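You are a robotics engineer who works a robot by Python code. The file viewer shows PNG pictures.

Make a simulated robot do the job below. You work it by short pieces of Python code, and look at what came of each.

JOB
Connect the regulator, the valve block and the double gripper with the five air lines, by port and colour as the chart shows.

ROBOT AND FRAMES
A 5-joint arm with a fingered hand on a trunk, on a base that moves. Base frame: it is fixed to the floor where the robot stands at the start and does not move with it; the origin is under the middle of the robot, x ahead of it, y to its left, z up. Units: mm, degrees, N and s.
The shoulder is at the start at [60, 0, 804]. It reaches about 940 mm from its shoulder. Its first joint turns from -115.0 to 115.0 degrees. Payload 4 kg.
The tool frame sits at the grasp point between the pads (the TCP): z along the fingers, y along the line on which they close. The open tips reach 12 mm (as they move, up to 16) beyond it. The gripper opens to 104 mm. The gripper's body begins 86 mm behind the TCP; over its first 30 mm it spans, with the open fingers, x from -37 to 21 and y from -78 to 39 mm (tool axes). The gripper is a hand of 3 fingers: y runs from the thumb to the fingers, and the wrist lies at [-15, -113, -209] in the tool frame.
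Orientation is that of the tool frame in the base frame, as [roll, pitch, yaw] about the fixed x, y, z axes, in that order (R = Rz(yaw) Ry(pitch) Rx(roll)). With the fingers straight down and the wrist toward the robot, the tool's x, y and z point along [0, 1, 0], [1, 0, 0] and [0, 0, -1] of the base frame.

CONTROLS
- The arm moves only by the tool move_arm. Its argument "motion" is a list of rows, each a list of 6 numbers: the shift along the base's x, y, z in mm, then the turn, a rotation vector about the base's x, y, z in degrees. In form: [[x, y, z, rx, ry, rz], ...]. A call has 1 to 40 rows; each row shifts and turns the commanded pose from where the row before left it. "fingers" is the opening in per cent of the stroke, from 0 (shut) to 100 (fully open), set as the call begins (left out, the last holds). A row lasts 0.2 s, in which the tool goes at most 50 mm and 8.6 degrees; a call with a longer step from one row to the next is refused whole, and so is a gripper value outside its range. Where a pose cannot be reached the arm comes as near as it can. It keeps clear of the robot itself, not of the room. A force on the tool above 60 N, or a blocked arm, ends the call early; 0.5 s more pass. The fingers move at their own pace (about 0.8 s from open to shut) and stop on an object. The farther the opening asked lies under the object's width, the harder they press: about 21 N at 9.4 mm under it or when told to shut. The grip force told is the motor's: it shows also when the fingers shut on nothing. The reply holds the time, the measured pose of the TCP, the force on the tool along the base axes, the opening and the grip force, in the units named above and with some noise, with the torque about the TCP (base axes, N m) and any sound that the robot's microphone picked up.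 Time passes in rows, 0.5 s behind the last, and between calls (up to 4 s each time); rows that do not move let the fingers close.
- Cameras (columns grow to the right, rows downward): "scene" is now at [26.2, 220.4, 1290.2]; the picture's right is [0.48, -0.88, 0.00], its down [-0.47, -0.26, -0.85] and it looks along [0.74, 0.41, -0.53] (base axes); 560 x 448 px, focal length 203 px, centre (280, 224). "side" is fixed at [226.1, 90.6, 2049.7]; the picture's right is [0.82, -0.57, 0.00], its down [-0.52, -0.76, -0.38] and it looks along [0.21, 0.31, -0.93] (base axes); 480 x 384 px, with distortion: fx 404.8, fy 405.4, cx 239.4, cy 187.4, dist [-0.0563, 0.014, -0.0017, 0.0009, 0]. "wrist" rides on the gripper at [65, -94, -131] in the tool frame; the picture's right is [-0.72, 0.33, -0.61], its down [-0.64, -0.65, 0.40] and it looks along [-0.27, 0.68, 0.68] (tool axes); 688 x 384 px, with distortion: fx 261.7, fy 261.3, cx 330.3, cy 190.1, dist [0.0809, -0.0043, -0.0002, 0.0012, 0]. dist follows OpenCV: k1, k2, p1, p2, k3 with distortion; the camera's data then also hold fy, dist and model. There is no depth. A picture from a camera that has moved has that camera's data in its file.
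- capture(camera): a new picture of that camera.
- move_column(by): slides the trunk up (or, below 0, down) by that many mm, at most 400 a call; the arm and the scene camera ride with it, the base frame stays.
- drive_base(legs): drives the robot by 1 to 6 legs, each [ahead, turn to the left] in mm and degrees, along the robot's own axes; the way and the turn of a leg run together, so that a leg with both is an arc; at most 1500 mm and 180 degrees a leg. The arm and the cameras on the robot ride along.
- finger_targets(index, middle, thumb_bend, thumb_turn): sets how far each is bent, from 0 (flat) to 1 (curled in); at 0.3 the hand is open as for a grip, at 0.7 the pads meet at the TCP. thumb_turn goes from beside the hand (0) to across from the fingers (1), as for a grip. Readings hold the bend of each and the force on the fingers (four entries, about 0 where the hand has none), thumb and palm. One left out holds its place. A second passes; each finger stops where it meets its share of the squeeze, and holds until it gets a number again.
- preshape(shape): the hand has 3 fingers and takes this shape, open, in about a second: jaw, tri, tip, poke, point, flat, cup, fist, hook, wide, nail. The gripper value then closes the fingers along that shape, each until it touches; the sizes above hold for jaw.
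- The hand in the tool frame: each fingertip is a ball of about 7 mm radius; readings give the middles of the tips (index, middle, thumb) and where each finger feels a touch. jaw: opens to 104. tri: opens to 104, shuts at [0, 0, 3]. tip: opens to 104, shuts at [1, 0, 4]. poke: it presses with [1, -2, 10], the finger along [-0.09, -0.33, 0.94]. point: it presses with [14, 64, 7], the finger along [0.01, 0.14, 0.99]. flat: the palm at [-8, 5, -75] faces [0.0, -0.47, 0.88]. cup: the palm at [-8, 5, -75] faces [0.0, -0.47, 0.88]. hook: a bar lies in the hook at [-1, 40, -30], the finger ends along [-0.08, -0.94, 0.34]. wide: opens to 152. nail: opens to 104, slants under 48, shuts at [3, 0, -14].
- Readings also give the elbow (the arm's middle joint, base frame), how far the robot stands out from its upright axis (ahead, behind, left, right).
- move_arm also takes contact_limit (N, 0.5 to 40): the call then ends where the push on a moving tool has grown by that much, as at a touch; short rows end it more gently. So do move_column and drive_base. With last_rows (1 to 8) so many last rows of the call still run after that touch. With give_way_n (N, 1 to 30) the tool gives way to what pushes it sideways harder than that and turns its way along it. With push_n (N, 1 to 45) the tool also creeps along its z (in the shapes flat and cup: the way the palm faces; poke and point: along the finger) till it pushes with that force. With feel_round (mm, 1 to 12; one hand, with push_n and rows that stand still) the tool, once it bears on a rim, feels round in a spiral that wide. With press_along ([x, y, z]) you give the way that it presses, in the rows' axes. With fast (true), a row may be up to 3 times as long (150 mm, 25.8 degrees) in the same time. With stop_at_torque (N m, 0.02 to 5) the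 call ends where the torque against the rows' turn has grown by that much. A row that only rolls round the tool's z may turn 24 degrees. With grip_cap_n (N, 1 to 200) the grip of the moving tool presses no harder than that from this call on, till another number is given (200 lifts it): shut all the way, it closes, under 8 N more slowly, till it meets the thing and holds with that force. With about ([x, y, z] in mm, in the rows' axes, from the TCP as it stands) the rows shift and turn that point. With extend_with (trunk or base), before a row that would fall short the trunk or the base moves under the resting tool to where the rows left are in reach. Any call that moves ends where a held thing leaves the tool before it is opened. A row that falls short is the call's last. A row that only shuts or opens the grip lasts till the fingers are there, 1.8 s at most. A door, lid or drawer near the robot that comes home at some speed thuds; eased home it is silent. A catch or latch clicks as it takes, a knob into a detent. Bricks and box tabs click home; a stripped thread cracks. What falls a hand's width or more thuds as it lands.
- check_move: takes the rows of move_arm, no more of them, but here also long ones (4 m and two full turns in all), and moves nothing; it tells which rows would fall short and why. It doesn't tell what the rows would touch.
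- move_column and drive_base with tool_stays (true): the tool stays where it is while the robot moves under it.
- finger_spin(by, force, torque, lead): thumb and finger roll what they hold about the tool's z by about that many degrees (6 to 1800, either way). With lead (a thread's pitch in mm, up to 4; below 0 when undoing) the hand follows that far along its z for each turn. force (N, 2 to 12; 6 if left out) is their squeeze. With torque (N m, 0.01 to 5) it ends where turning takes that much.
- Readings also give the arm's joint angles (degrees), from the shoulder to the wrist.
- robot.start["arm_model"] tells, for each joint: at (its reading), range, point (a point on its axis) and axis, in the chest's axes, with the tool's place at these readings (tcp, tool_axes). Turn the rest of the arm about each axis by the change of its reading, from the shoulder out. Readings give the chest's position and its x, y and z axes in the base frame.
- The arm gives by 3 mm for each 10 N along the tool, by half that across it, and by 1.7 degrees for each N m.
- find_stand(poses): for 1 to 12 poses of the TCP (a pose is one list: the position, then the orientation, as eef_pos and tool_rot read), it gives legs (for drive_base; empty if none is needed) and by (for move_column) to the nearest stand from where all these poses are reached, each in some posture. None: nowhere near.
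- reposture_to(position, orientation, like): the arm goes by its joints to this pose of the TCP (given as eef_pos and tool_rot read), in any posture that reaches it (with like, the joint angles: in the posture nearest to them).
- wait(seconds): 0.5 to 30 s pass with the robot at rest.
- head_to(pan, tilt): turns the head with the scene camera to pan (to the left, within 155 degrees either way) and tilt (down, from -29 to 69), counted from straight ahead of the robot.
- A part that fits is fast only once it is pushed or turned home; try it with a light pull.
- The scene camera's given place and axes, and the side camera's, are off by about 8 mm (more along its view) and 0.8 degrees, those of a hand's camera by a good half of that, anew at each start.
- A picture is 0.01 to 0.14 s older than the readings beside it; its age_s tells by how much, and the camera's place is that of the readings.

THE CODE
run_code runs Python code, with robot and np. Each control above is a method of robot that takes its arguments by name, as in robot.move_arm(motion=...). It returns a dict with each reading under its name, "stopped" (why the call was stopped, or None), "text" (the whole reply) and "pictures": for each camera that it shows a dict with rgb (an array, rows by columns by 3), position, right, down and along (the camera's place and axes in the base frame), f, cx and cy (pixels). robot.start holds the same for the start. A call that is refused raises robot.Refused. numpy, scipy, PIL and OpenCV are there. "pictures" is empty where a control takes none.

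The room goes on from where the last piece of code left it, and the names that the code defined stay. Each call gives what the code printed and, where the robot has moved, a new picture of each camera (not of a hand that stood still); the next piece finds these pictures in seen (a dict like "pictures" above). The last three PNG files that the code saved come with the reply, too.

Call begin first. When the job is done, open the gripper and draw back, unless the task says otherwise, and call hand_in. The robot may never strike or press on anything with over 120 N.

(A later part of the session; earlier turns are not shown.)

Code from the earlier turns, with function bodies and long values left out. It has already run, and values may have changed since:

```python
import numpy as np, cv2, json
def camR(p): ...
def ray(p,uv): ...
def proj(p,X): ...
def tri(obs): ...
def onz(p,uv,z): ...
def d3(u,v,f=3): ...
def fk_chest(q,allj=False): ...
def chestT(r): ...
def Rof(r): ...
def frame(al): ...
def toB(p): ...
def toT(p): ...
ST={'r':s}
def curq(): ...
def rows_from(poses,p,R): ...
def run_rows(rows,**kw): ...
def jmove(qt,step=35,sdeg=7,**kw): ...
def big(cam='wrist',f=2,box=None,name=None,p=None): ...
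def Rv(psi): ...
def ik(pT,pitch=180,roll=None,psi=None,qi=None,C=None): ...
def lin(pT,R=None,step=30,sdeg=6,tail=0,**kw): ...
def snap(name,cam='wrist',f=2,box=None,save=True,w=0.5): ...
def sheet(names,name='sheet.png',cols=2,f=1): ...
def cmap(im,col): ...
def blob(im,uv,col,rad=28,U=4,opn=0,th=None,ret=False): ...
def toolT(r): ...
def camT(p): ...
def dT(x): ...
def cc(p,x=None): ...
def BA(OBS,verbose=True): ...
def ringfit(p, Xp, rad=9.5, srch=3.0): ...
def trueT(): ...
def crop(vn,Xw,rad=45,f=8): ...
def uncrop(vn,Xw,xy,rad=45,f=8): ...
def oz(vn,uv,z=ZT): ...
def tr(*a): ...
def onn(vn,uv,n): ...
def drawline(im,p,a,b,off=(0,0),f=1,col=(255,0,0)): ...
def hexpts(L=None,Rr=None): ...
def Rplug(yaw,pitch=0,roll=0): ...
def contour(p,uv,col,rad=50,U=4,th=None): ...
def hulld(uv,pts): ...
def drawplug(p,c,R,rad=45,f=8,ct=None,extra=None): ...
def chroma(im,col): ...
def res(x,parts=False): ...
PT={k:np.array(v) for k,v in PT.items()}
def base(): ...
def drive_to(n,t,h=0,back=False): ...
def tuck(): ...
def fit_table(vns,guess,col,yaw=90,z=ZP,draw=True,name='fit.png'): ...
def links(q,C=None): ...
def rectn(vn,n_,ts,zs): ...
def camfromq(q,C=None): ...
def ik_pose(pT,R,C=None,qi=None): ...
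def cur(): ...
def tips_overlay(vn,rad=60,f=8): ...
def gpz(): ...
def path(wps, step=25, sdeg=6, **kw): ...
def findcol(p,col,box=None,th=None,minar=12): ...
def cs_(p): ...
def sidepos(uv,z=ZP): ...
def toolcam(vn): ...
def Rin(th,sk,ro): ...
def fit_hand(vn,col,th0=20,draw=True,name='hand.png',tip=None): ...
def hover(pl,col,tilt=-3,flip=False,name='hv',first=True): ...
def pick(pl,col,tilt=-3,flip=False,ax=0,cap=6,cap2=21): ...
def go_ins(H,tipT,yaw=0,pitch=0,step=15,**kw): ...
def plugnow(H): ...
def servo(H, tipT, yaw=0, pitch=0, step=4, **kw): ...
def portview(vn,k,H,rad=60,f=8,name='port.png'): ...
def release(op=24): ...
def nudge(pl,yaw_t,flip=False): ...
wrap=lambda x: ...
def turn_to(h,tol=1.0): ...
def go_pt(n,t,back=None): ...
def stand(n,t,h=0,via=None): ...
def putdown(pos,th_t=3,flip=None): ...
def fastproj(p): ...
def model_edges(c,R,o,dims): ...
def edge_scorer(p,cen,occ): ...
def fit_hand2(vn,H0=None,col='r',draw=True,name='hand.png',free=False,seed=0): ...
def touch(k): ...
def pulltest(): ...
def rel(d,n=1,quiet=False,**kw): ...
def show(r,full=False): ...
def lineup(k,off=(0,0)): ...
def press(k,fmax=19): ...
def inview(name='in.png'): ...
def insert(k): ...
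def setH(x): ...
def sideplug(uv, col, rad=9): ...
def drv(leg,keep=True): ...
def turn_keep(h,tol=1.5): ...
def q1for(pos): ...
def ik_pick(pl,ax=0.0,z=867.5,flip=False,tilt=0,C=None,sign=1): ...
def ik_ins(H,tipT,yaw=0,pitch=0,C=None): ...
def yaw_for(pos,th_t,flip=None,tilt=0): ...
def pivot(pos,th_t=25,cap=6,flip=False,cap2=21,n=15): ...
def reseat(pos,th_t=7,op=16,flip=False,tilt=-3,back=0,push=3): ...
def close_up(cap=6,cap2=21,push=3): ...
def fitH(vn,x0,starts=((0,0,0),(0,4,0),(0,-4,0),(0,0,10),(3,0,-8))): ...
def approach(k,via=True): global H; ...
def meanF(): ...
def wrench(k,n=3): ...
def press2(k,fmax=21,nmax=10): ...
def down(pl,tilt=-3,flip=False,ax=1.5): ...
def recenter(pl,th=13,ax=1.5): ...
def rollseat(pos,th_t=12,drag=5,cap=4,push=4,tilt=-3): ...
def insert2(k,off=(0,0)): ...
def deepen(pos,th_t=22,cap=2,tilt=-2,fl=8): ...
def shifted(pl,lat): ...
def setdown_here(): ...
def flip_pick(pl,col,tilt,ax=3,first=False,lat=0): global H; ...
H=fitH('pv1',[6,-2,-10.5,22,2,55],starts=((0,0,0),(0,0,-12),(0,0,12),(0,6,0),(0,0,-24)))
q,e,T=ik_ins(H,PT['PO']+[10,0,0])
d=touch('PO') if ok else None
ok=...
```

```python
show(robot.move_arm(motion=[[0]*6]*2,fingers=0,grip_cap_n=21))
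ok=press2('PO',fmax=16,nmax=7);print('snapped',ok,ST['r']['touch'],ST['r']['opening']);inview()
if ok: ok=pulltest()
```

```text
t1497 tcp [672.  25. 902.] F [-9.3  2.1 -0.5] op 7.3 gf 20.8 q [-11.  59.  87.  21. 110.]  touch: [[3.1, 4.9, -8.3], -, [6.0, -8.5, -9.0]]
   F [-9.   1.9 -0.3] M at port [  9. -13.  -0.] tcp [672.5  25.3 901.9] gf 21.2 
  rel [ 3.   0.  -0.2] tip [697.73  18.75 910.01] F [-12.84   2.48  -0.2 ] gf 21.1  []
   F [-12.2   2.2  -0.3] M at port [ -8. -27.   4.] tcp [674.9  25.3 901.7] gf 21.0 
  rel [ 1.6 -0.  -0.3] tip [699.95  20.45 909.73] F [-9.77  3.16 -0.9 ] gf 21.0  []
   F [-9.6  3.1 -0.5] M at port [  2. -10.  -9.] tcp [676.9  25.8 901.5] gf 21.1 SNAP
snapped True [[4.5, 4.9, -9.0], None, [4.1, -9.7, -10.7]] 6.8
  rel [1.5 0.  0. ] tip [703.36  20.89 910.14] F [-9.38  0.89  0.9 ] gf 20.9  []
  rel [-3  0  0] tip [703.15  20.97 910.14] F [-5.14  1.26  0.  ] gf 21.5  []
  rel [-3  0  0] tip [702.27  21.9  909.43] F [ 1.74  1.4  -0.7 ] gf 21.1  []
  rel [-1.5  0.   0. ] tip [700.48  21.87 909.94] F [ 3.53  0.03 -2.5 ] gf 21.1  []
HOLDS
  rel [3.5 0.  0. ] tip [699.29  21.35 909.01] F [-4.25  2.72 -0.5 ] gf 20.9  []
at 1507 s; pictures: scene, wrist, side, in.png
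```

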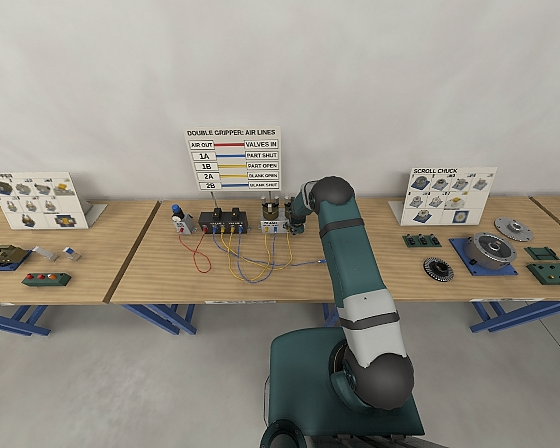

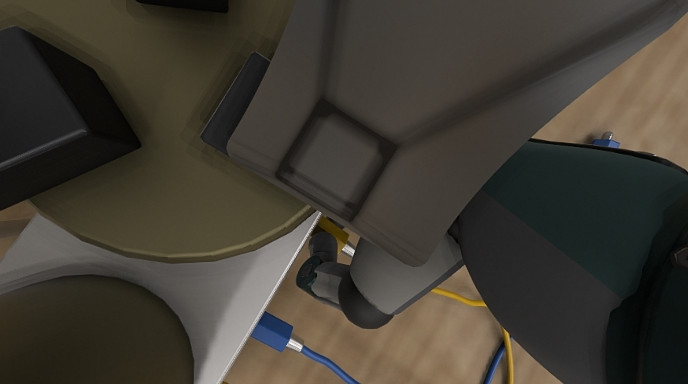

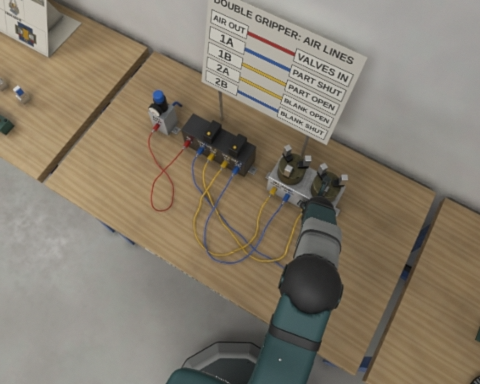

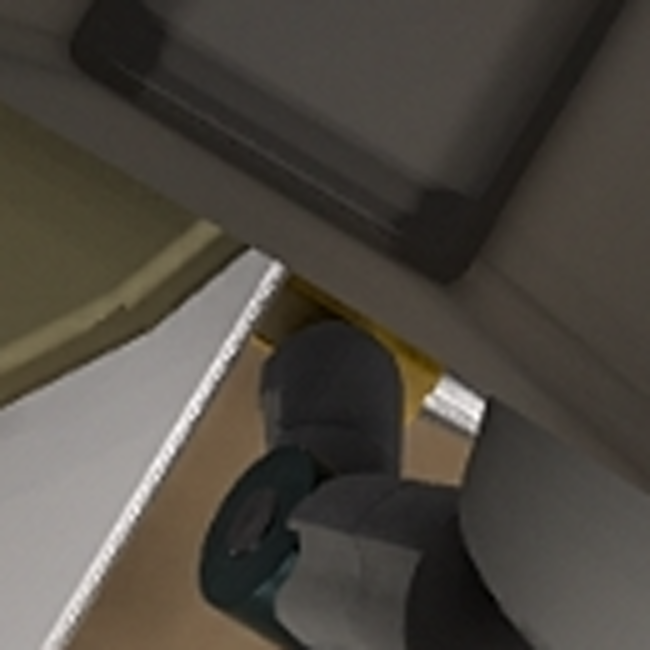

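```python
rel([-1.5,0.5,0],2)
release(18)
path([(540,0,1040,160,40)]);jmove([0,15,115,50,0])
snap('wr',f=2);snap('sc','scene',f=6,box=(180,200,360,300),w=0)
b=base();print(b)
for bn,bt in [(14,-118),(14,-140),(14,-100)]:
    d=np.array([b[0]-bn,b[1]-bt])
    q,th,e,T=ik_pick([519+d[0],-138+d[1],-82],tilt=0,flip=True);print(bn,bt,q.round(0),round(th,1),np.abs(e).max().round(1),{k:(v-np.r_[d,0]).round(0) for k,v in links(q).items() if k in('wr','cam')})
```

```text
rel [-1.5  0.5  0. ] tip [699.28  21.27 909.1 ] F [-2.83  2.95 -0.9 ] gf 20.8  []
t1509 tcp [677.  26. 902.] F [0.1 1.3 0.9] op 20.2 gf 0.1 q [-11.  60.  86.  21. 110.]  
t1511 tcp [665.   7. 924.] F [ 0.3  0.1 -0.2] op 19.8 gf 0.1 q [ -9.  55.  92.  20. 108.]  
t1513 tcp [616.   7. 961.] F [-0.1  0.2  0.1] op 19.8 gf 0.0 q [-10.  45. 105.  18. 109.]  
t1516 tcp [ 542.    1. 1040.] F [ 0.4 -0.6  0.1] op 19.8 gf 0.0 q [-10.  28. 119.  14.  40.]  
t1518 tcp [ 456. -105. 1143.] F [ 0.  -0.4  0.9] op 19.8 gf 0.2 q [  0.  15. 115.  50.  -0.]  
[  13.36 -117.15   -0.05 1258.5 ]
14 -118 [  1.  70.  77.  71. 169.] -6.9 0.0 {'wr': array([ 632., -128., 1063.]), 'cam': array([ 622., -201.,  976.])}
14 -140 [ -2.  70.  77.  70. 172.] -4.8 1.5 {'wr': array([ 631., -122., 1063.]), 'cam': array([ 622., -197.,  978.])}
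14 -100 [  3.  70.  76.  72. 165.] -8.9 0.0 {'wr': array([ 633., -135., 1063.]), 'cam': array([ 623., -204.,  973.])}
at 1519 s; pictures: scene, wrist, side, wr.png, sc.png
```

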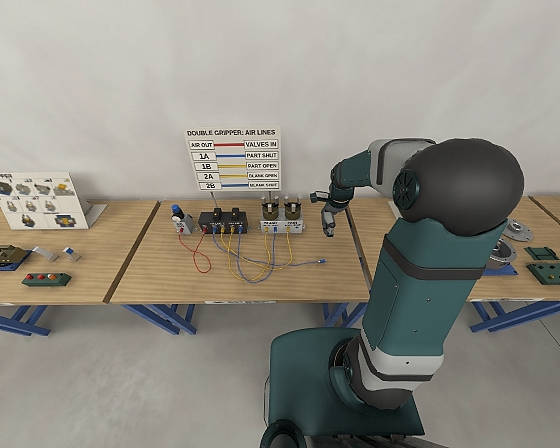

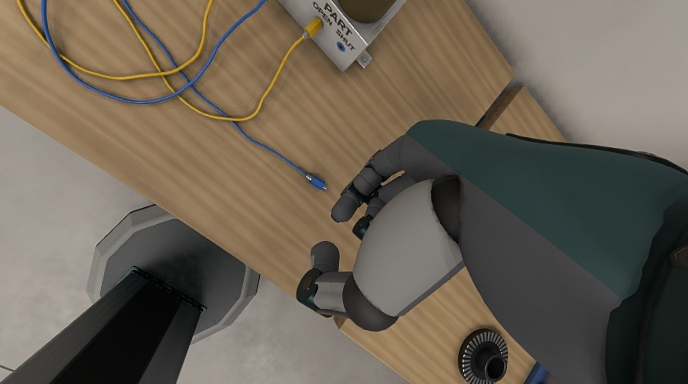

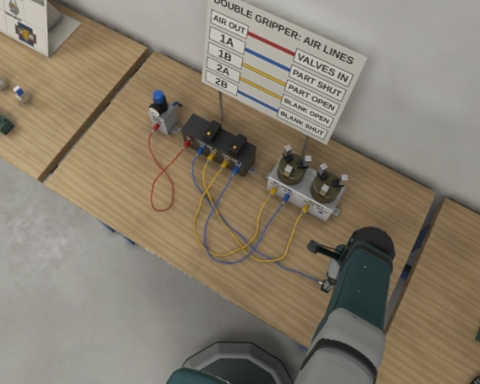

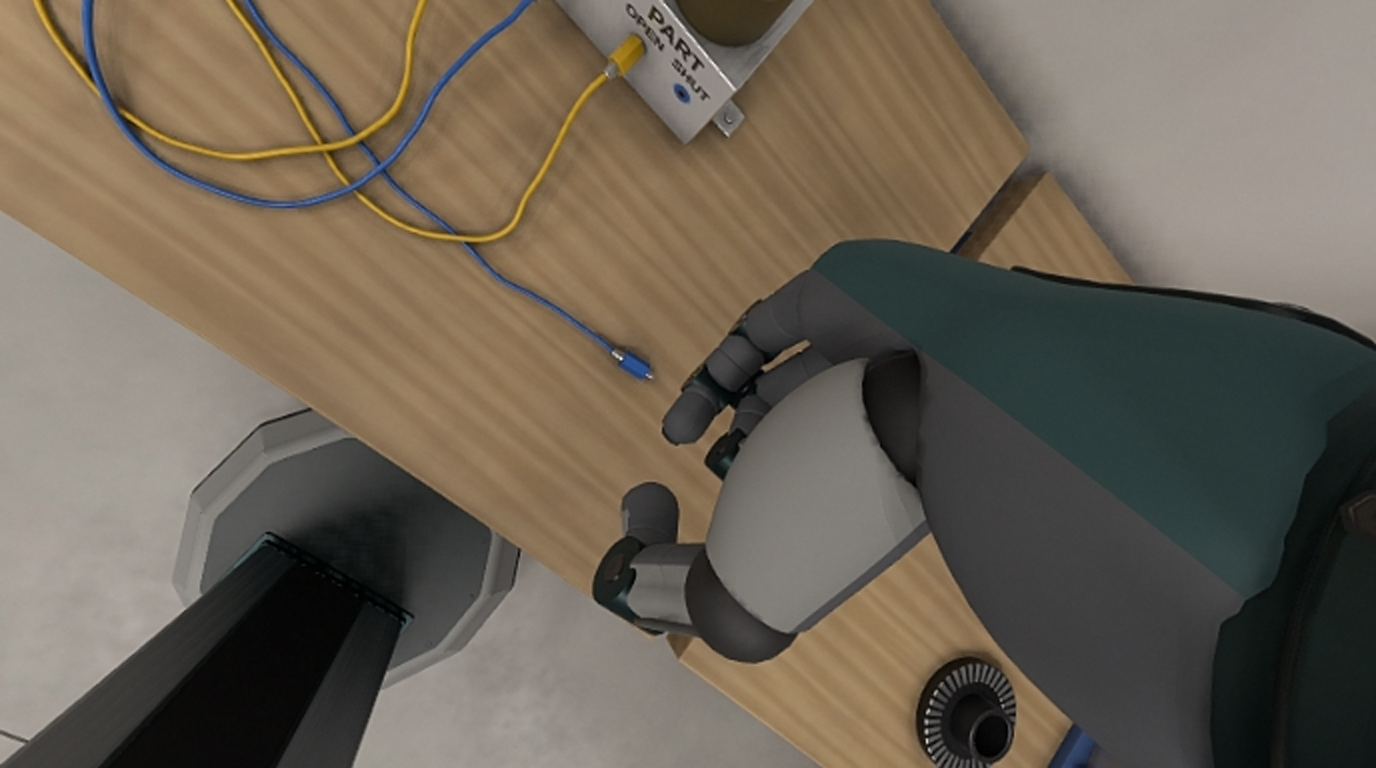

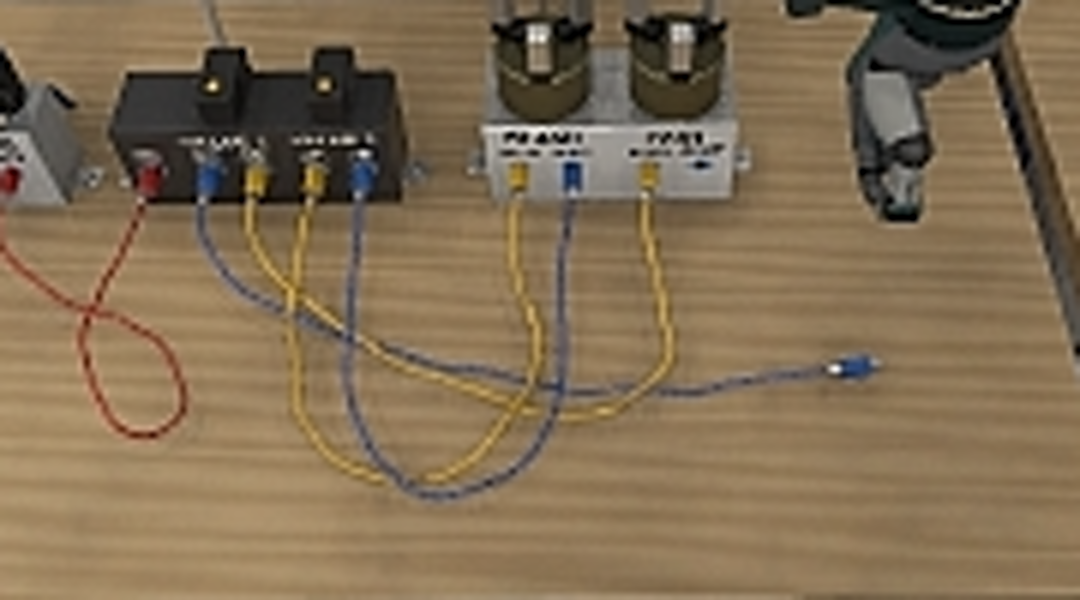

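```python
path([(490,-135,1070,185,100),(515,-130,985,208,166)],step=25,contact_limit=6)
show(robot.move_arm(motion=[[0]*6],fingers=23))
pl=flip_pick(np.array([519,-138,-82.]),'b',-0.5,ax=3,first=True)
```

```text
t1526 tcp [ 516. -129.  983.] F [ 0.3 -0.3 -0.4] op 19.8 gf 0.0 q [  0.  46.  96.  66. 166.]  
t1527 tcp [ 516. -129.  983.] F [-0.1  0.5  0. ] op 23.3 gf 0.0 q [  0.  46.  96.  66. 166.]  
plan q [  1.08  69.86  77.    70.2  168.54] theta -6.9 err 0.0
t1528 tcp [ 516. -113.  933.] F [-0.3  0.   0.8] op 23.3 gf 0.0 q [ -2.  59.  84.  75. 168.]  
t1530 tcp [ 514. -114.  886.] F [-0.2 -0.8  0. ] op 23.3 gf 0.0 q [ -2.  65.  81.  71. 168.]  
plug [ 519.16 -137.81  -81.76] med res 0.57
[ 519.16 -137.81  -81.76] [ 519.16 -137.81  -81.76]
theta -6.7 err 0.0
t1533 tcp [ 519. -131.  870.] F [-0.1 -0.3  0.6] op 23.3 gf 0.0 q [  1.  68.  78.  71. 169.]  
t1534 tcp [ 518. -130.  865.] F [-0.1  0.  -0.4] op 23.3 gf 0.0 q [  1.  68.  78.  71. 169.]  
t1536 tcp [ 518. -130.  855.] F [0.9 0.1 1.8] op 23.8 gf 0.0 q [  1.  70.  77.  70. 169.] stopped in row 12: the force on the tool changed by as much as was ask touch: [[5.4, 15.2, -7.7], -, -]
touch at [ 519.17 -135.25  868.63] xy err [ 0.44 -0.41]
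t1539 tcp [ 518. -130.  854.] F [ 0.4 -0.3  3. ] op 11.4 gf 6.3 q [  1.  70.  77.  70. 169.]  touch: [[3.8, 8.7, -14.0], -, [3.4, -9.3, -13.4]]
[ 519.31 -135.11  868.35]
t1540 tcp [ 519. -131.  860.] F [ 0.3  0.5 -0.4] op 8.7 gf 6.4 q [  1.  69.  78.  70. 169.]  touch: [[3.1, 5.7, -14.3], -, [2.5, -9.1, -13.0]]
t1540 tcp [ 519. -131.  860.] F [ 0.1 -0.4 -0.6] op 8.3 gf 21.6 q [  1.  69.  78.  70. 169.]  touch: [[2.3, 6.3, -12.9], -, [2.1, -7.8, -14.5]]
t1541 tcp [ 517. -131.  876.] F [ 0.  -0.2  0.3] op 7.4 gf 21.5 q [  1.  67.  79.  71. 169.]  touch: [[3.2, 5.7, -14.3], -, [3.2, -8.4, -13.8]]
[18.5, 0.0, 0.0, 0.0, 18.8, 0.0]
   pk2 [  6.7  -2.1 -13.   -4.2   0.3  47.3] tip [ 28.   -2.  -14.6] score 0.505
   pk2 [  6.7  -2.1 -13.   -4.2   0.3  47.3] tip [ 28.   -2.  -14.6] score 0.505
   pk2 [  6.7  -2.1 -13.   -4.2   0.3  47.3] tip [ 28.   -2.  -14.6] score 0.505
at 1542 s; pictures: scene, wrist, side, fit.png, tips.png, hand.png
```

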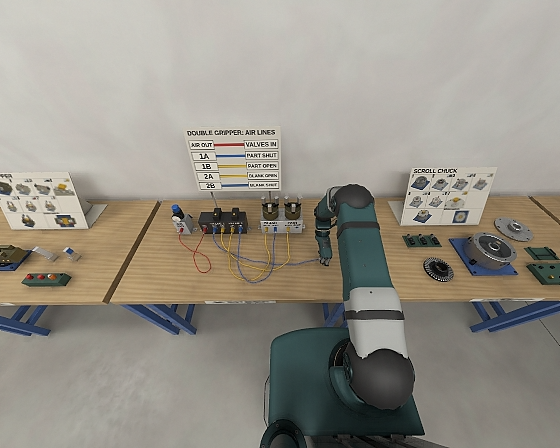

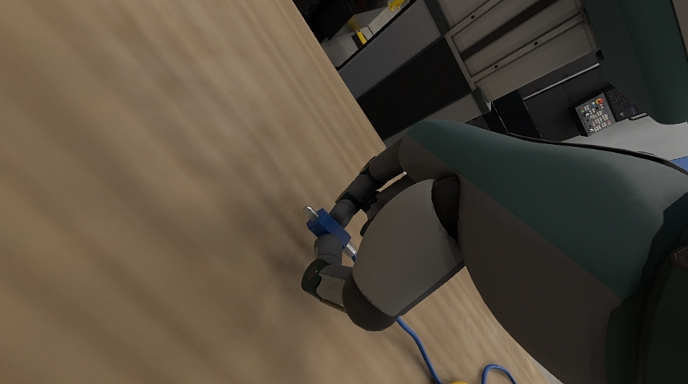

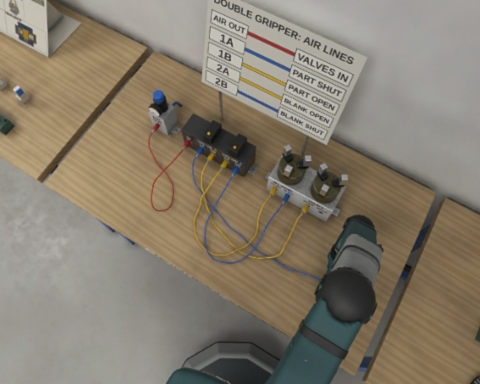

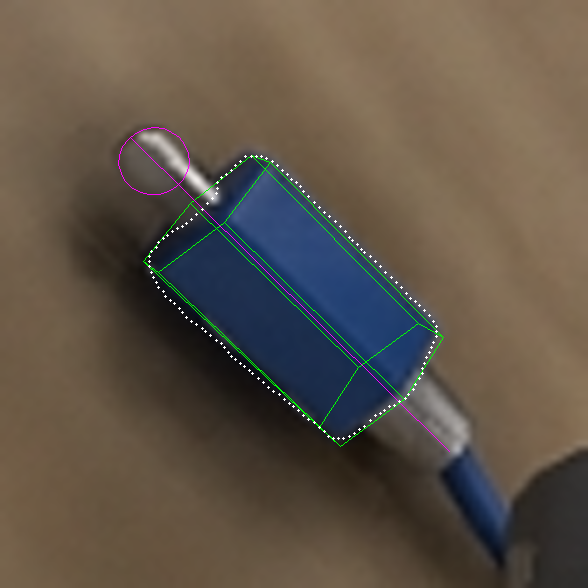

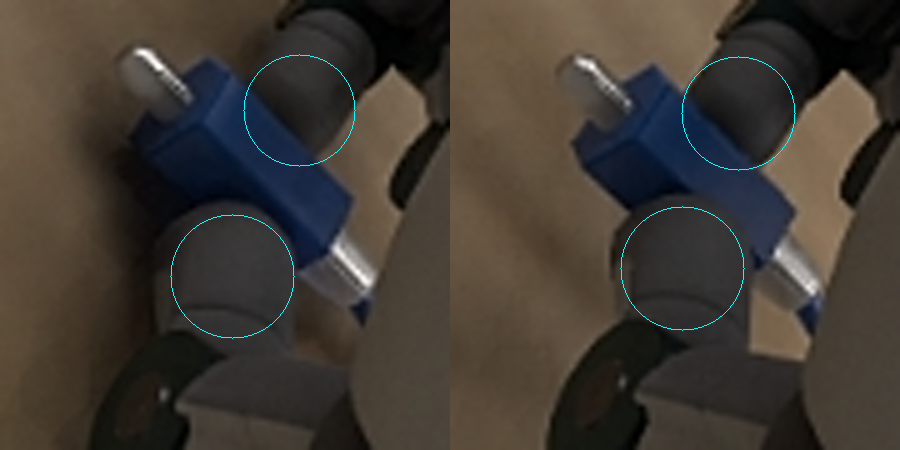

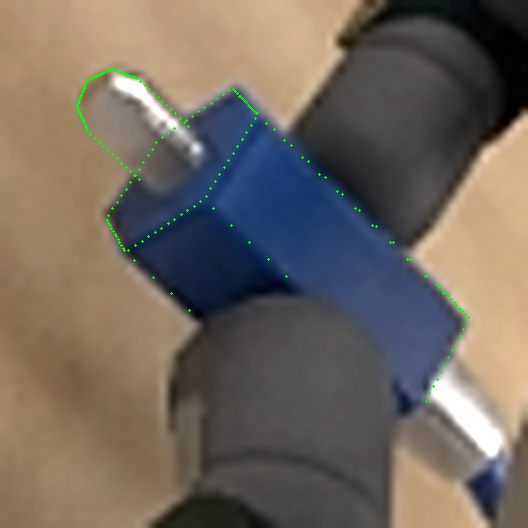

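```python
show(robot.move_arm(motion=[[0,0,5,0,0,0]]*2,fingers=0,grip_cap_n=15))
path([(535,-105,905,200,155),(572,-62,900,180,112)],step=12,contact_limit=4)
ok=turn_keep(72) and drv([330,0]) and turn_keep(20,tol=4)
print(ST['r'].get('touch'))
snap('c1',f=2);snap('sd','side',f=3,box=(40,80,440,380),w=0)
```

```text
t1542 tcp [ 518. -132.  885.] F [ 0.6  0.1 -0.5] op 6.9 gf 15.4 q [  1.  65.  80.  72. 169.]  touch: [[9.6, 3.8, -13.7], -, [3.1, -8.8, -13.9]]
t1547 tcp [573. -62. 900.] F [-0.3 -0.5  0.2] op 6.9 gf 14.9 q [ -3.  51. 103.  25. 112.]  touch: [[3.1, 5.0, -13.2], -, [3.9, -8.6, -13.9]]
  drive [ 0. 72.] [  13.4 -117.5   71.  1258.5] [573. -72. 900.] [ 75.  55.  93.  31. 106.] 6.9 
  drive [330   0] [ 122.2  193.8   71.  1258.9] [572. -72. 900.] [112.  58.  88.  34.  69.] 7.5 
  drive [  0. -51.] [ 122.2  194.    20.7 1258.9] [576. -67. 899.] [ 60.  53. 100.  27.  70.] 7.4 
[[1.9, 5.1, -12.2], None, [2.1, -8.9, -14.1]]
at 1573 s; pictures: scene, wrist, side, c1.png, sd.png
```

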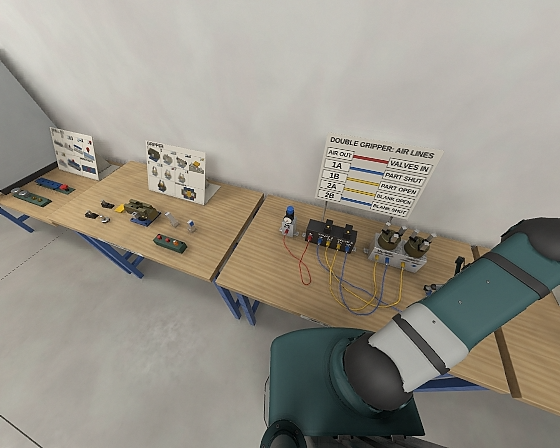

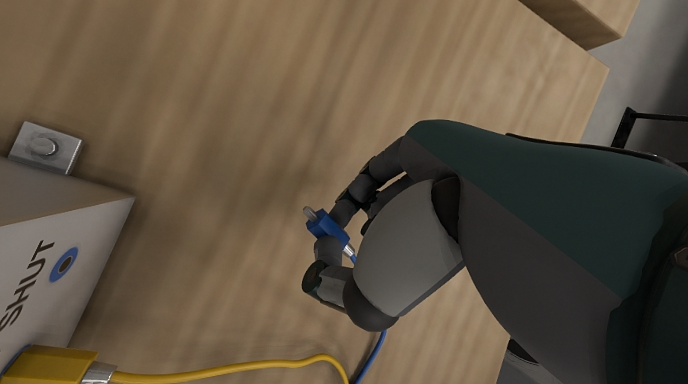

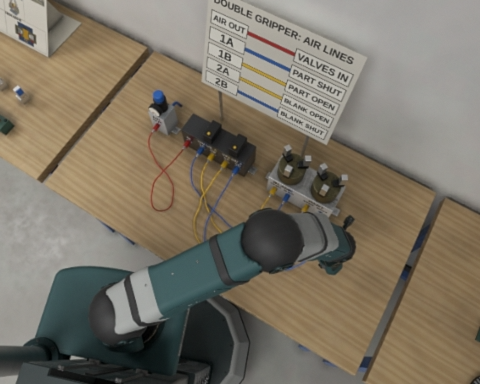

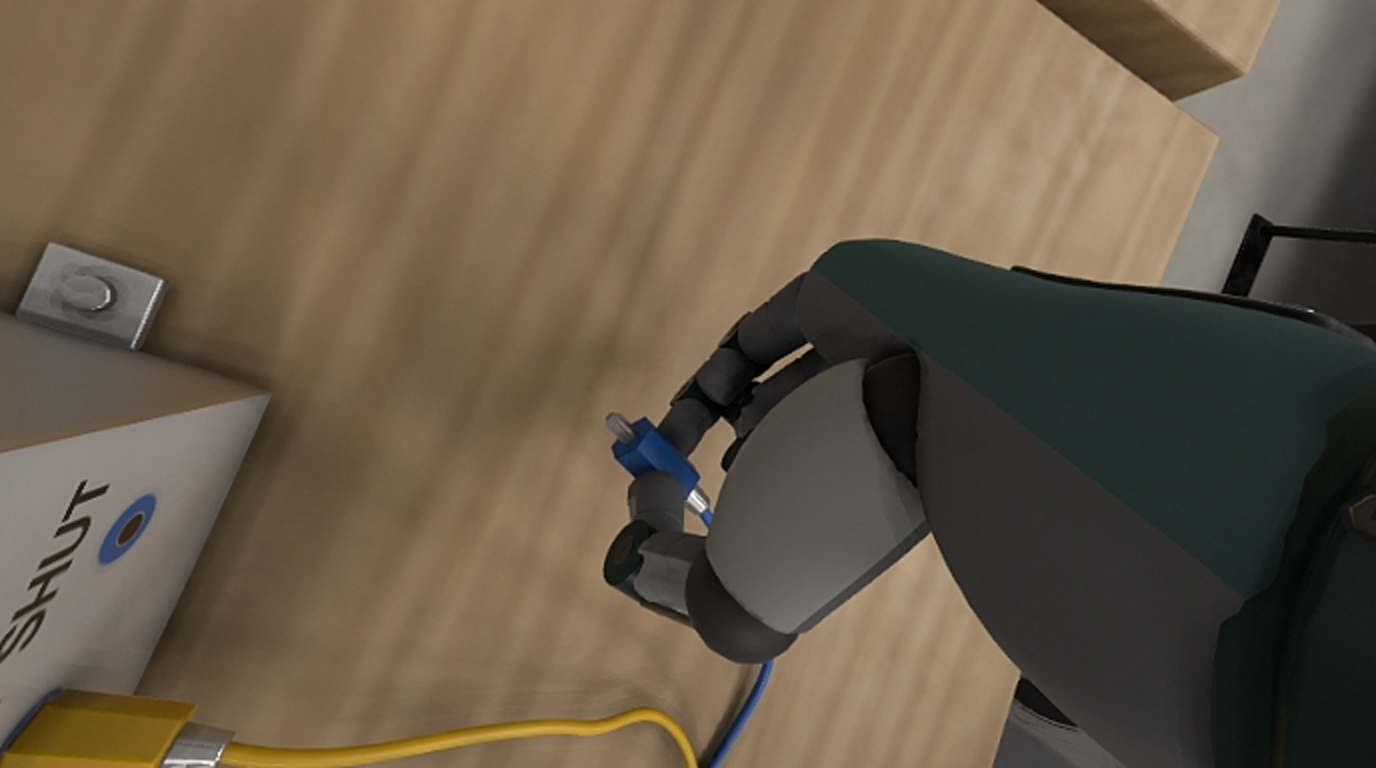

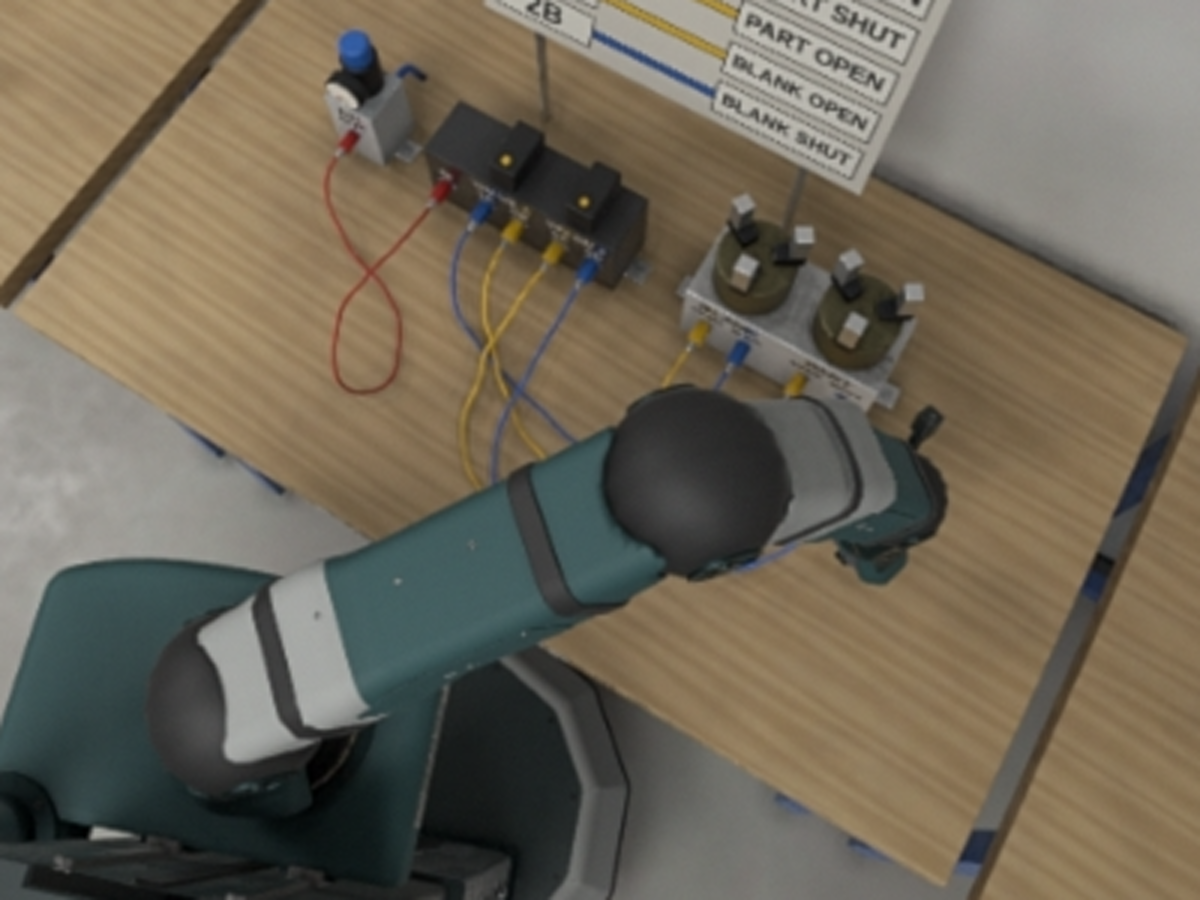

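```python
path([(590,-55,895,150,55)],step=10,contact_limit=4)
pivot([598,-50],th_t=31,cap=5,cap2=21,n=15)
H=fitH('pv1',[6.5,-2.2,-13.5,22,0,38],starts=((0,0,0),(0,0,-8),(0,0,12),(0,5,0),(-4,0,18)))
```

```text
t1575 tcp [590. -54. 894.] F [ 1.   0.5 -0.3] op 7.4 gf 15.0 q [ 58.  50. 120. -21.  55.]  touch: [[1.9, 4.5, -13.6], -, [2.7, -8.7, -13.9]]
yaw 19.718773695977934 [ 56.65  62.7  120.34 -49.84  44.95] 31.000000000033477 [ 0. -0.  0. -0. -0.]
t1576 tcp [602. -48. 882.] F [ 0.5 -0.   0.3] op 7.6 gf 15.5 q [ 57.  58. 123. -48.  45.]  touch: [[2.1, 5.2, -13.7], -, [3.4, -8.9, -13.5]]
t1578 tcp [603. -47. 866.] F [ 0.4  0.  -0.2] op 7.7 gf 15.2 q [ 57.  60. 122. -49.  45.]  touch: [[3.3, 4.6, -13.9], -, [3.4, -9.1, -14.2]]
t1581 tcp [603. -48. 854.] F [0.6 0.4 1.3] op 8.3 gf 4.7 q [ 57.  62. 120. -50.  45.] stopped in row 14: the force on the tool changed by as much as was ask touch: [[3.7, 4.0, -14.0], -, [2.9, -10.1, -13.6]]
[595.54 -49.61 868.14]
t1582 tcp [603. -48. 854.] F [ 0.1 -1.   1.4] op 6.5 gf 20.7 q [ 57.  62. 121. -50.  45.]  touch: [[4.6, 5.6, -13.6], -, [1.3, -9.1, -13.8]]
t1583 tcp [605. -47. 882.] F [ 0.  -0.1 -0.5] op 5.6 gf 21.2 q [ 57.  58. 123. -48.  45.]  touch: [[3.7, 4.7, -13.1], -, [3.4, -8.6, -14.3]]
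[19.2, 0.0, 0.0, 0.0, 19.7, 0.0]
   pv1 [  7.7  -3.  -12.8  20.9  -1.6  36.9] tip [27.7 -3.6 -5.2] score 0.486
   pv1 [  7.7  -3.  -12.8  20.9  -1.6  36.9] tip [27.7 -3.6 -5.2] score 0.486
   pv1 [  7.7  -3.  -12.8  20.9  -1.6  36.9] tip [27.7 -3.6 -5.2] score 0.486
at 1584 s; pictures: scene, wrist, side, hand.png
```

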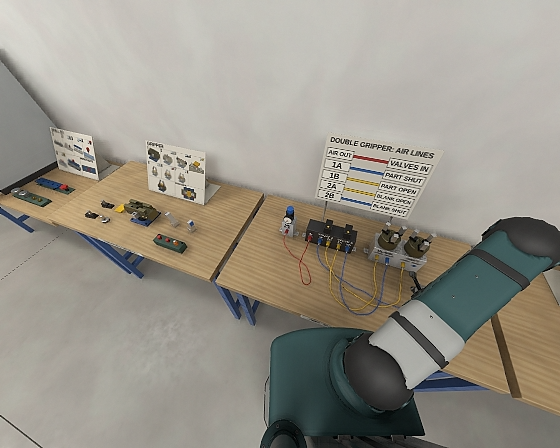

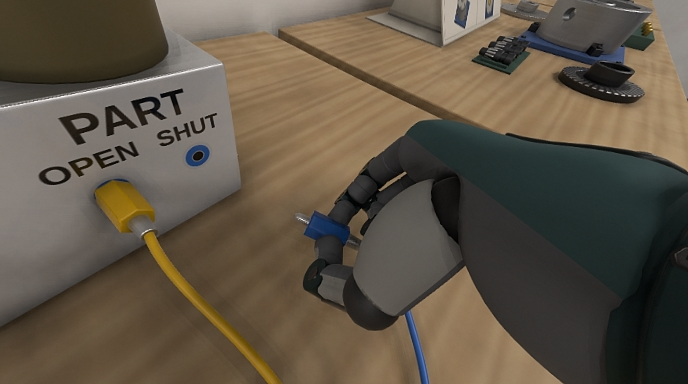

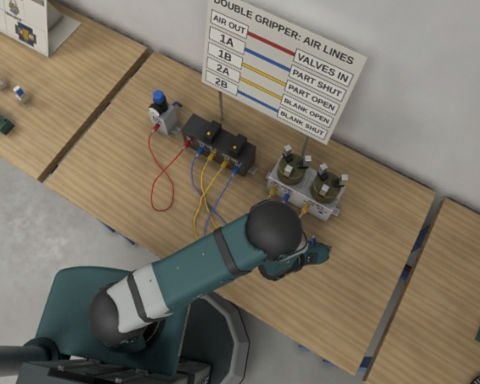

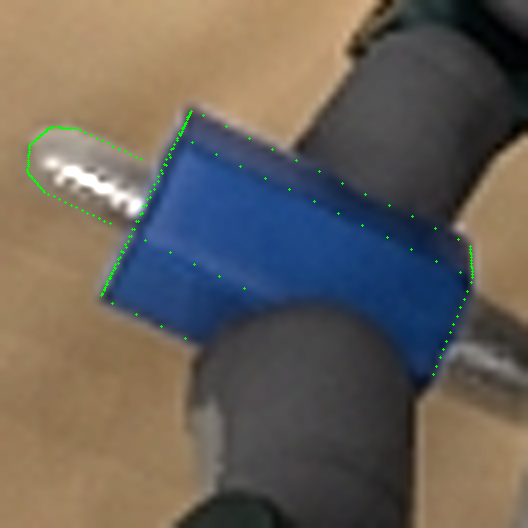

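```python
for g in (-36,12):
    q,e,T=ik_ins(H,PT['PS']+[g,0,0]);print(g,q.round(0),round(e,2),{k:v.round(0) for k,v in links(q).items() if k in('wr','cam','tcp')})
approach('PS')
```

```text
-36 [ 52.  51. 111.  -0.  71.] 0.01 {'wr': array([ 545.,  -12., 1118.]), 'cam': array([ 648.,   -9., 1069.]), 'tcp': array([630., -19., 896.])}
12 [ 50.  54. 102.   6.  74.] 0.01 {'wr': array([ 593.,  -15., 1119.]), 'cam': array([ 696.,  -12., 1069.]), 'tcp': array([678., -19., 896.])}
t1586 tcp [580. -17. 904.] F [ 0.3 -0.3 -0.3] op 5.6 gf 20.9 q [ 56.  46. 121.  -6.  68.]  touch: [[4.1, 5.3, -14.1], -, [2.4, -8.6, -14.0]]
t1589 tcp [630. -20. 894.] F [-0.1 -0.9 -0.1] op 5.6 gf 20.9 q [ 52.  51. 111.  -0.  71.]  touch: [[5.2, 4.9, -14.2], -, [4.1, -8.3, -14.0]]
   j0 [  9.2  -2.7 -13.6  19.7  -0.6  31.6] tip [29.4 -2.9 -6.3] score 0.477
   j0 [  9.2  -2.7 -13.6  19.7  -0.6  31.6] tip [29.4 -2.9 -6.3] score 0.477
   j0 [  9.2  -2.7 -13.6  19.7  -0.6  31.5] tip [29.4 -2.9 -6.3] score 0.477
(array([654.36, -25.4 , 908.28]), array([-1.57, -0.37]))
t1590 tcp [644. -18. 894.] F [-0.9  0.4 -0.4] op 5.6 gf 20.9 q [ 52.  52. 108.   2.  70.]  touch: [[5.9, 4.7, -13.7], -, [3.8, -8.7, -14.2]]
  tip [668.04 -24.46 911.2 ] [-0.07 -0.2 ]
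   j1 [  9.4  -2.8 -13.7  19.7  -0.9  30.1] tip [29.5 -3.1 -6.5] score 0.484
   j1 [  9.4  -2.8 -13.7  19.7  -0.9  30.1] tip [29.5 -3.1 -6.5] score 0.484
   j1 [  9.4  -2.8 -13.7  19.7  -0.9  30.1] tip [29.5 -3.1 -6.5] score 0.484
(array([668.12, -24.38, 911.36]), array([ 0.16, -0.36]))
at 1591 s; pictures: scene, wrist, side, hand.png, port.png
```

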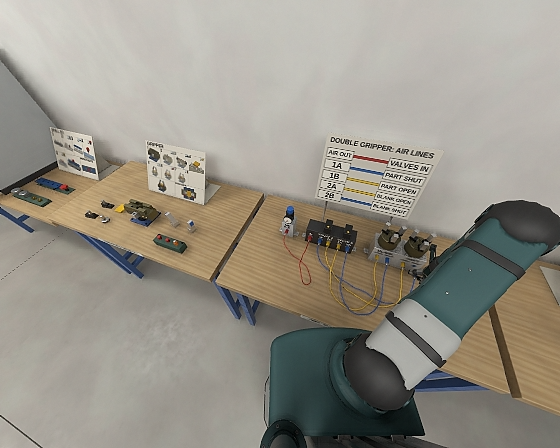

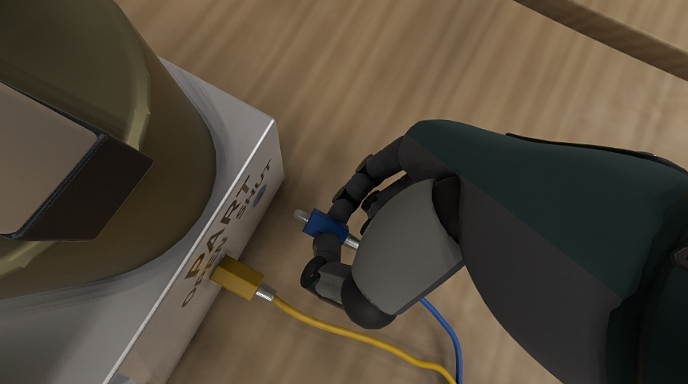

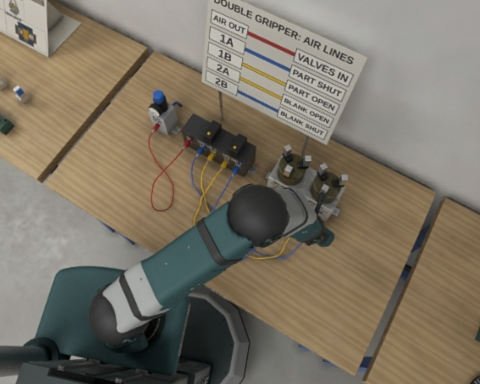

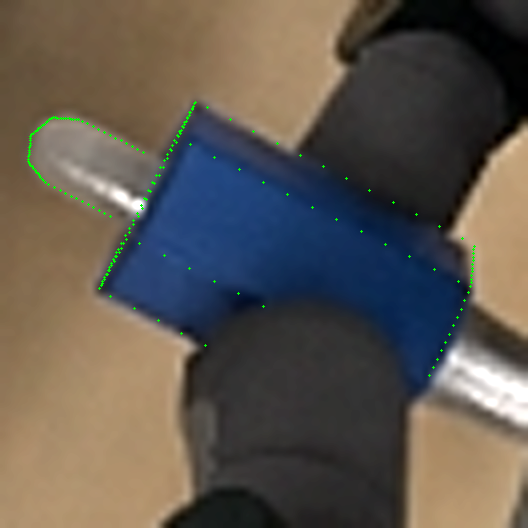

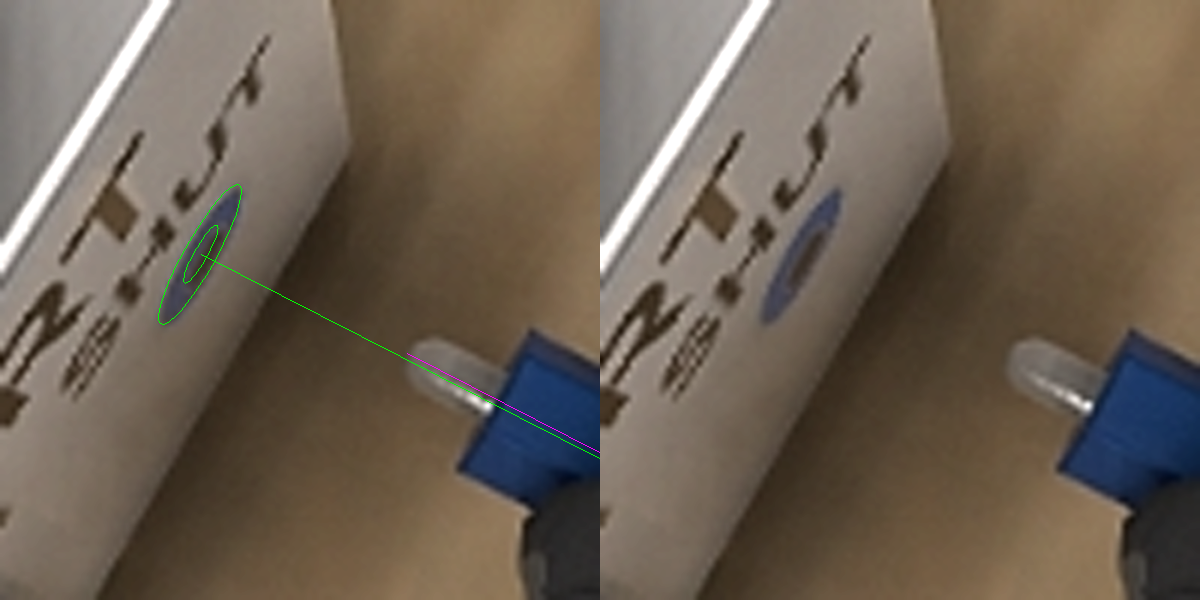

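```python
ok=insert2('PS',(.2,0));print(ok)
```

```text
rel [ 8.4  0.4 -0.7] tip [676.45 -23.73 910.32] F [-0.78 -0.74  0.6 ] gf 21.4  []
  rel [ 6.1 -0.  -0. ] tip [680.45 -24.44 911.32] F [ 0.25  0.55 -0.9 ] gf 20.8  []
  rel [ 7.1  0.4 -0.7] tip [690.11 -23.25 909.91] F [-0.13 -0.05 -0.2 ] gf 21.3  []
  rel [10  0  0] tip [694.98 -23.31 910.29] F [-1.    0.46 -0.8 ] gf 21.2 STOP []
depth 4.480922475802458 lateral [ 0.69 -0.01]
   F [-0.9 -0.  -1.3] M at port [-36. -26.  -9.] tcp [669.8 -17.7 895. ] gf 21.1 
  rel [ 3.   0.1 -0.3] tip [695.51 -23.01 910.45] F [-6.75 -1.52 -2.2 ] gf 21.0  []
   F [-6.6 -1.1 -1.8] M at port [-26. -17. -26.] tcp [670.7 -17.4 894.3] gf 21.1 
  rel [ 3.   0.3 -0.2] tip [694.85 -22.03 908.64] F [-10.27  -0.57  -1.2 ] gf 21.0  []
   F [-9.6 -0.7 -0.6] M at port [-10.  -9. -34.] tcp [671.3 -17.2 894.7] gf 21.1 
  rel [ 3.   0.4 -0.1] tip [698.87 -20.92 909.95] F [-14.88  -3.18  -1.4 ] gf 21.2  []
   F [-14.6  -3.1  -1.6] M at port [-10. -25. -12.] tcp [673.6 -15.9 894.6] gf 20.7 
  rel [ 1.6  0.2 -0.3] tip [700.31 -22.39 908.83] F [-14.32  -2.67  -0.1 ] gf 20.8  []
   F [-13.6  -2.9  -0.5] M at port [-20.   9. -15.] tcp [674.9 -16.  893.7] gf 21.1 
  rel [1.6 0.2 0.1] tip [701.17 -23.04 908.6 ] F [-15.    -2.47  -0.6 ] gf 21.2  []
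   F [-14.6  -2.    0.5] M at port [-18.  63. -15.] tcp [675.  -16.4 893.7] gf 21.1 
  rel [1.6 0.2 0.8] tip [703.84 -21.43 910.5 ] F [-16.77  -4.41  -0.1 ] gf 20.9  ['heard: snap']
snapped True
  rel [1.5 0.  0. ] tip [704.18 -22.76 910.28] F [-15.43  -2.93   0.1 ] gf 21.4  []
  rel [-3  0  0] tip [703.93 -22.64 910.58] F [-9.88 -4.27 -0.1 ] gf 20.6  []
  rel [-3  0  0] tip [703.15 -22.23 909.72] F [-5.54 -2.96 -0.5 ] gf 20.8  []
  rel [-3  0  0] tip [703.4  -21.98 911.07] F [ 0.75 -2.21 -0.5 ] gf 21.2  []
  rel [-1.5  0.   0. ] tip [702.81 -21.93 911.37] F [ 3.35 -1.1  -2.4 ] gf 20.9  []
  rel [-1.5  0.   0. ] tip [701.54 -20.92 910.18] F [ 7.98 -0.36 -0.4 ] gf 21.4  []
HOLDS
  rel [3.5 0.  0. ] tip [701.64 -21.29 909.88] F [ 3.15  0.87 -0.8 ] gf 21.3  []
True
at 1616 s; pictures: scene, wrist, side, in.png
```

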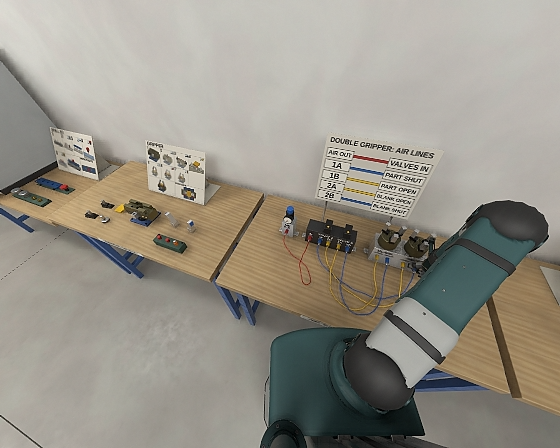

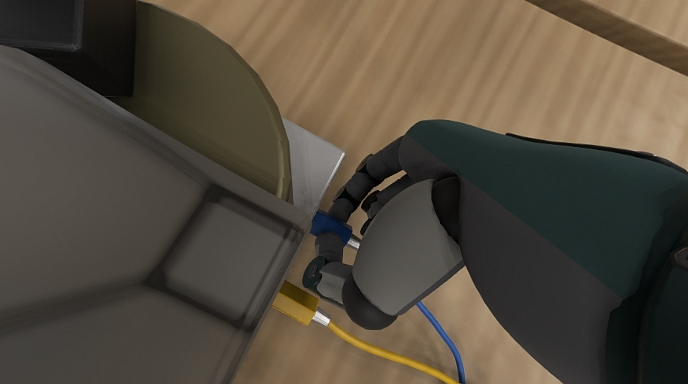

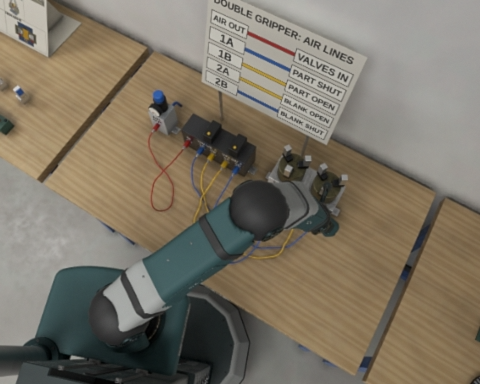

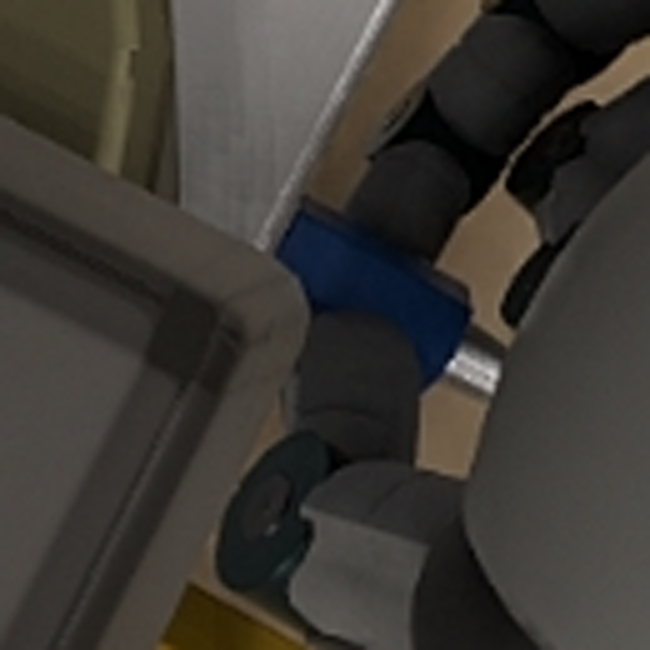

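```python
rel([1.5,0,0],2)
release(18)
path([(560,-20,1010,150,55)],step=20)
snap('f1',f=2)
path([(560,230,1020,150,55)],step=30)
snap('f2',f=2)
path([(560,430,1020,150,70)],step=30)
snap('f3',f=2)
```

```text
rel [1.5 0.  0. ] tip [701.99 -21.18 909.77] F [ 0.61  0.6  -0.7 ] gf 21.2  []
t1618 tcp [678. -18. 894.] F [ 0.3 -0.3 -0.3] op 19.8 gf 0.1 q [ 50.  54. 102.   6.  72.]  
t1620 tcp [664. -32. 919.] F [ 0.3 -0.9  0.3] op 19.8 gf 0.0 q [ 52.  50. 105.   7.  70.]  
t1621 tcp [610. -28. 961.] F [ 0.3  0.3 -0.3] op 19.8 gf 0.1 q [ 55.  40. 117.   5.  70.]  
t1623 tcp [ 560.  -20. 1008.] F [-0.1 -1.4  0.7] op 19.8 gf 0.0 q [ 57.  28. 134. -12.  55.]  
t1626 tcp [ 562.  229. 1021.] F [ 0.7  0.6 -0.4] op 19.8 gf 0.1 q [ 24.  20. 146. -16.  55.]  
t1628 tcp [ 560.  429. 1021.] F [0.1 0.9 0.2] op 19.8 gf 0.1 q [ -3.  24. 138. -13.  70.]
at 1628 s; pictures: scene, wrist, side, f1.png, f2.png, f3.png
```

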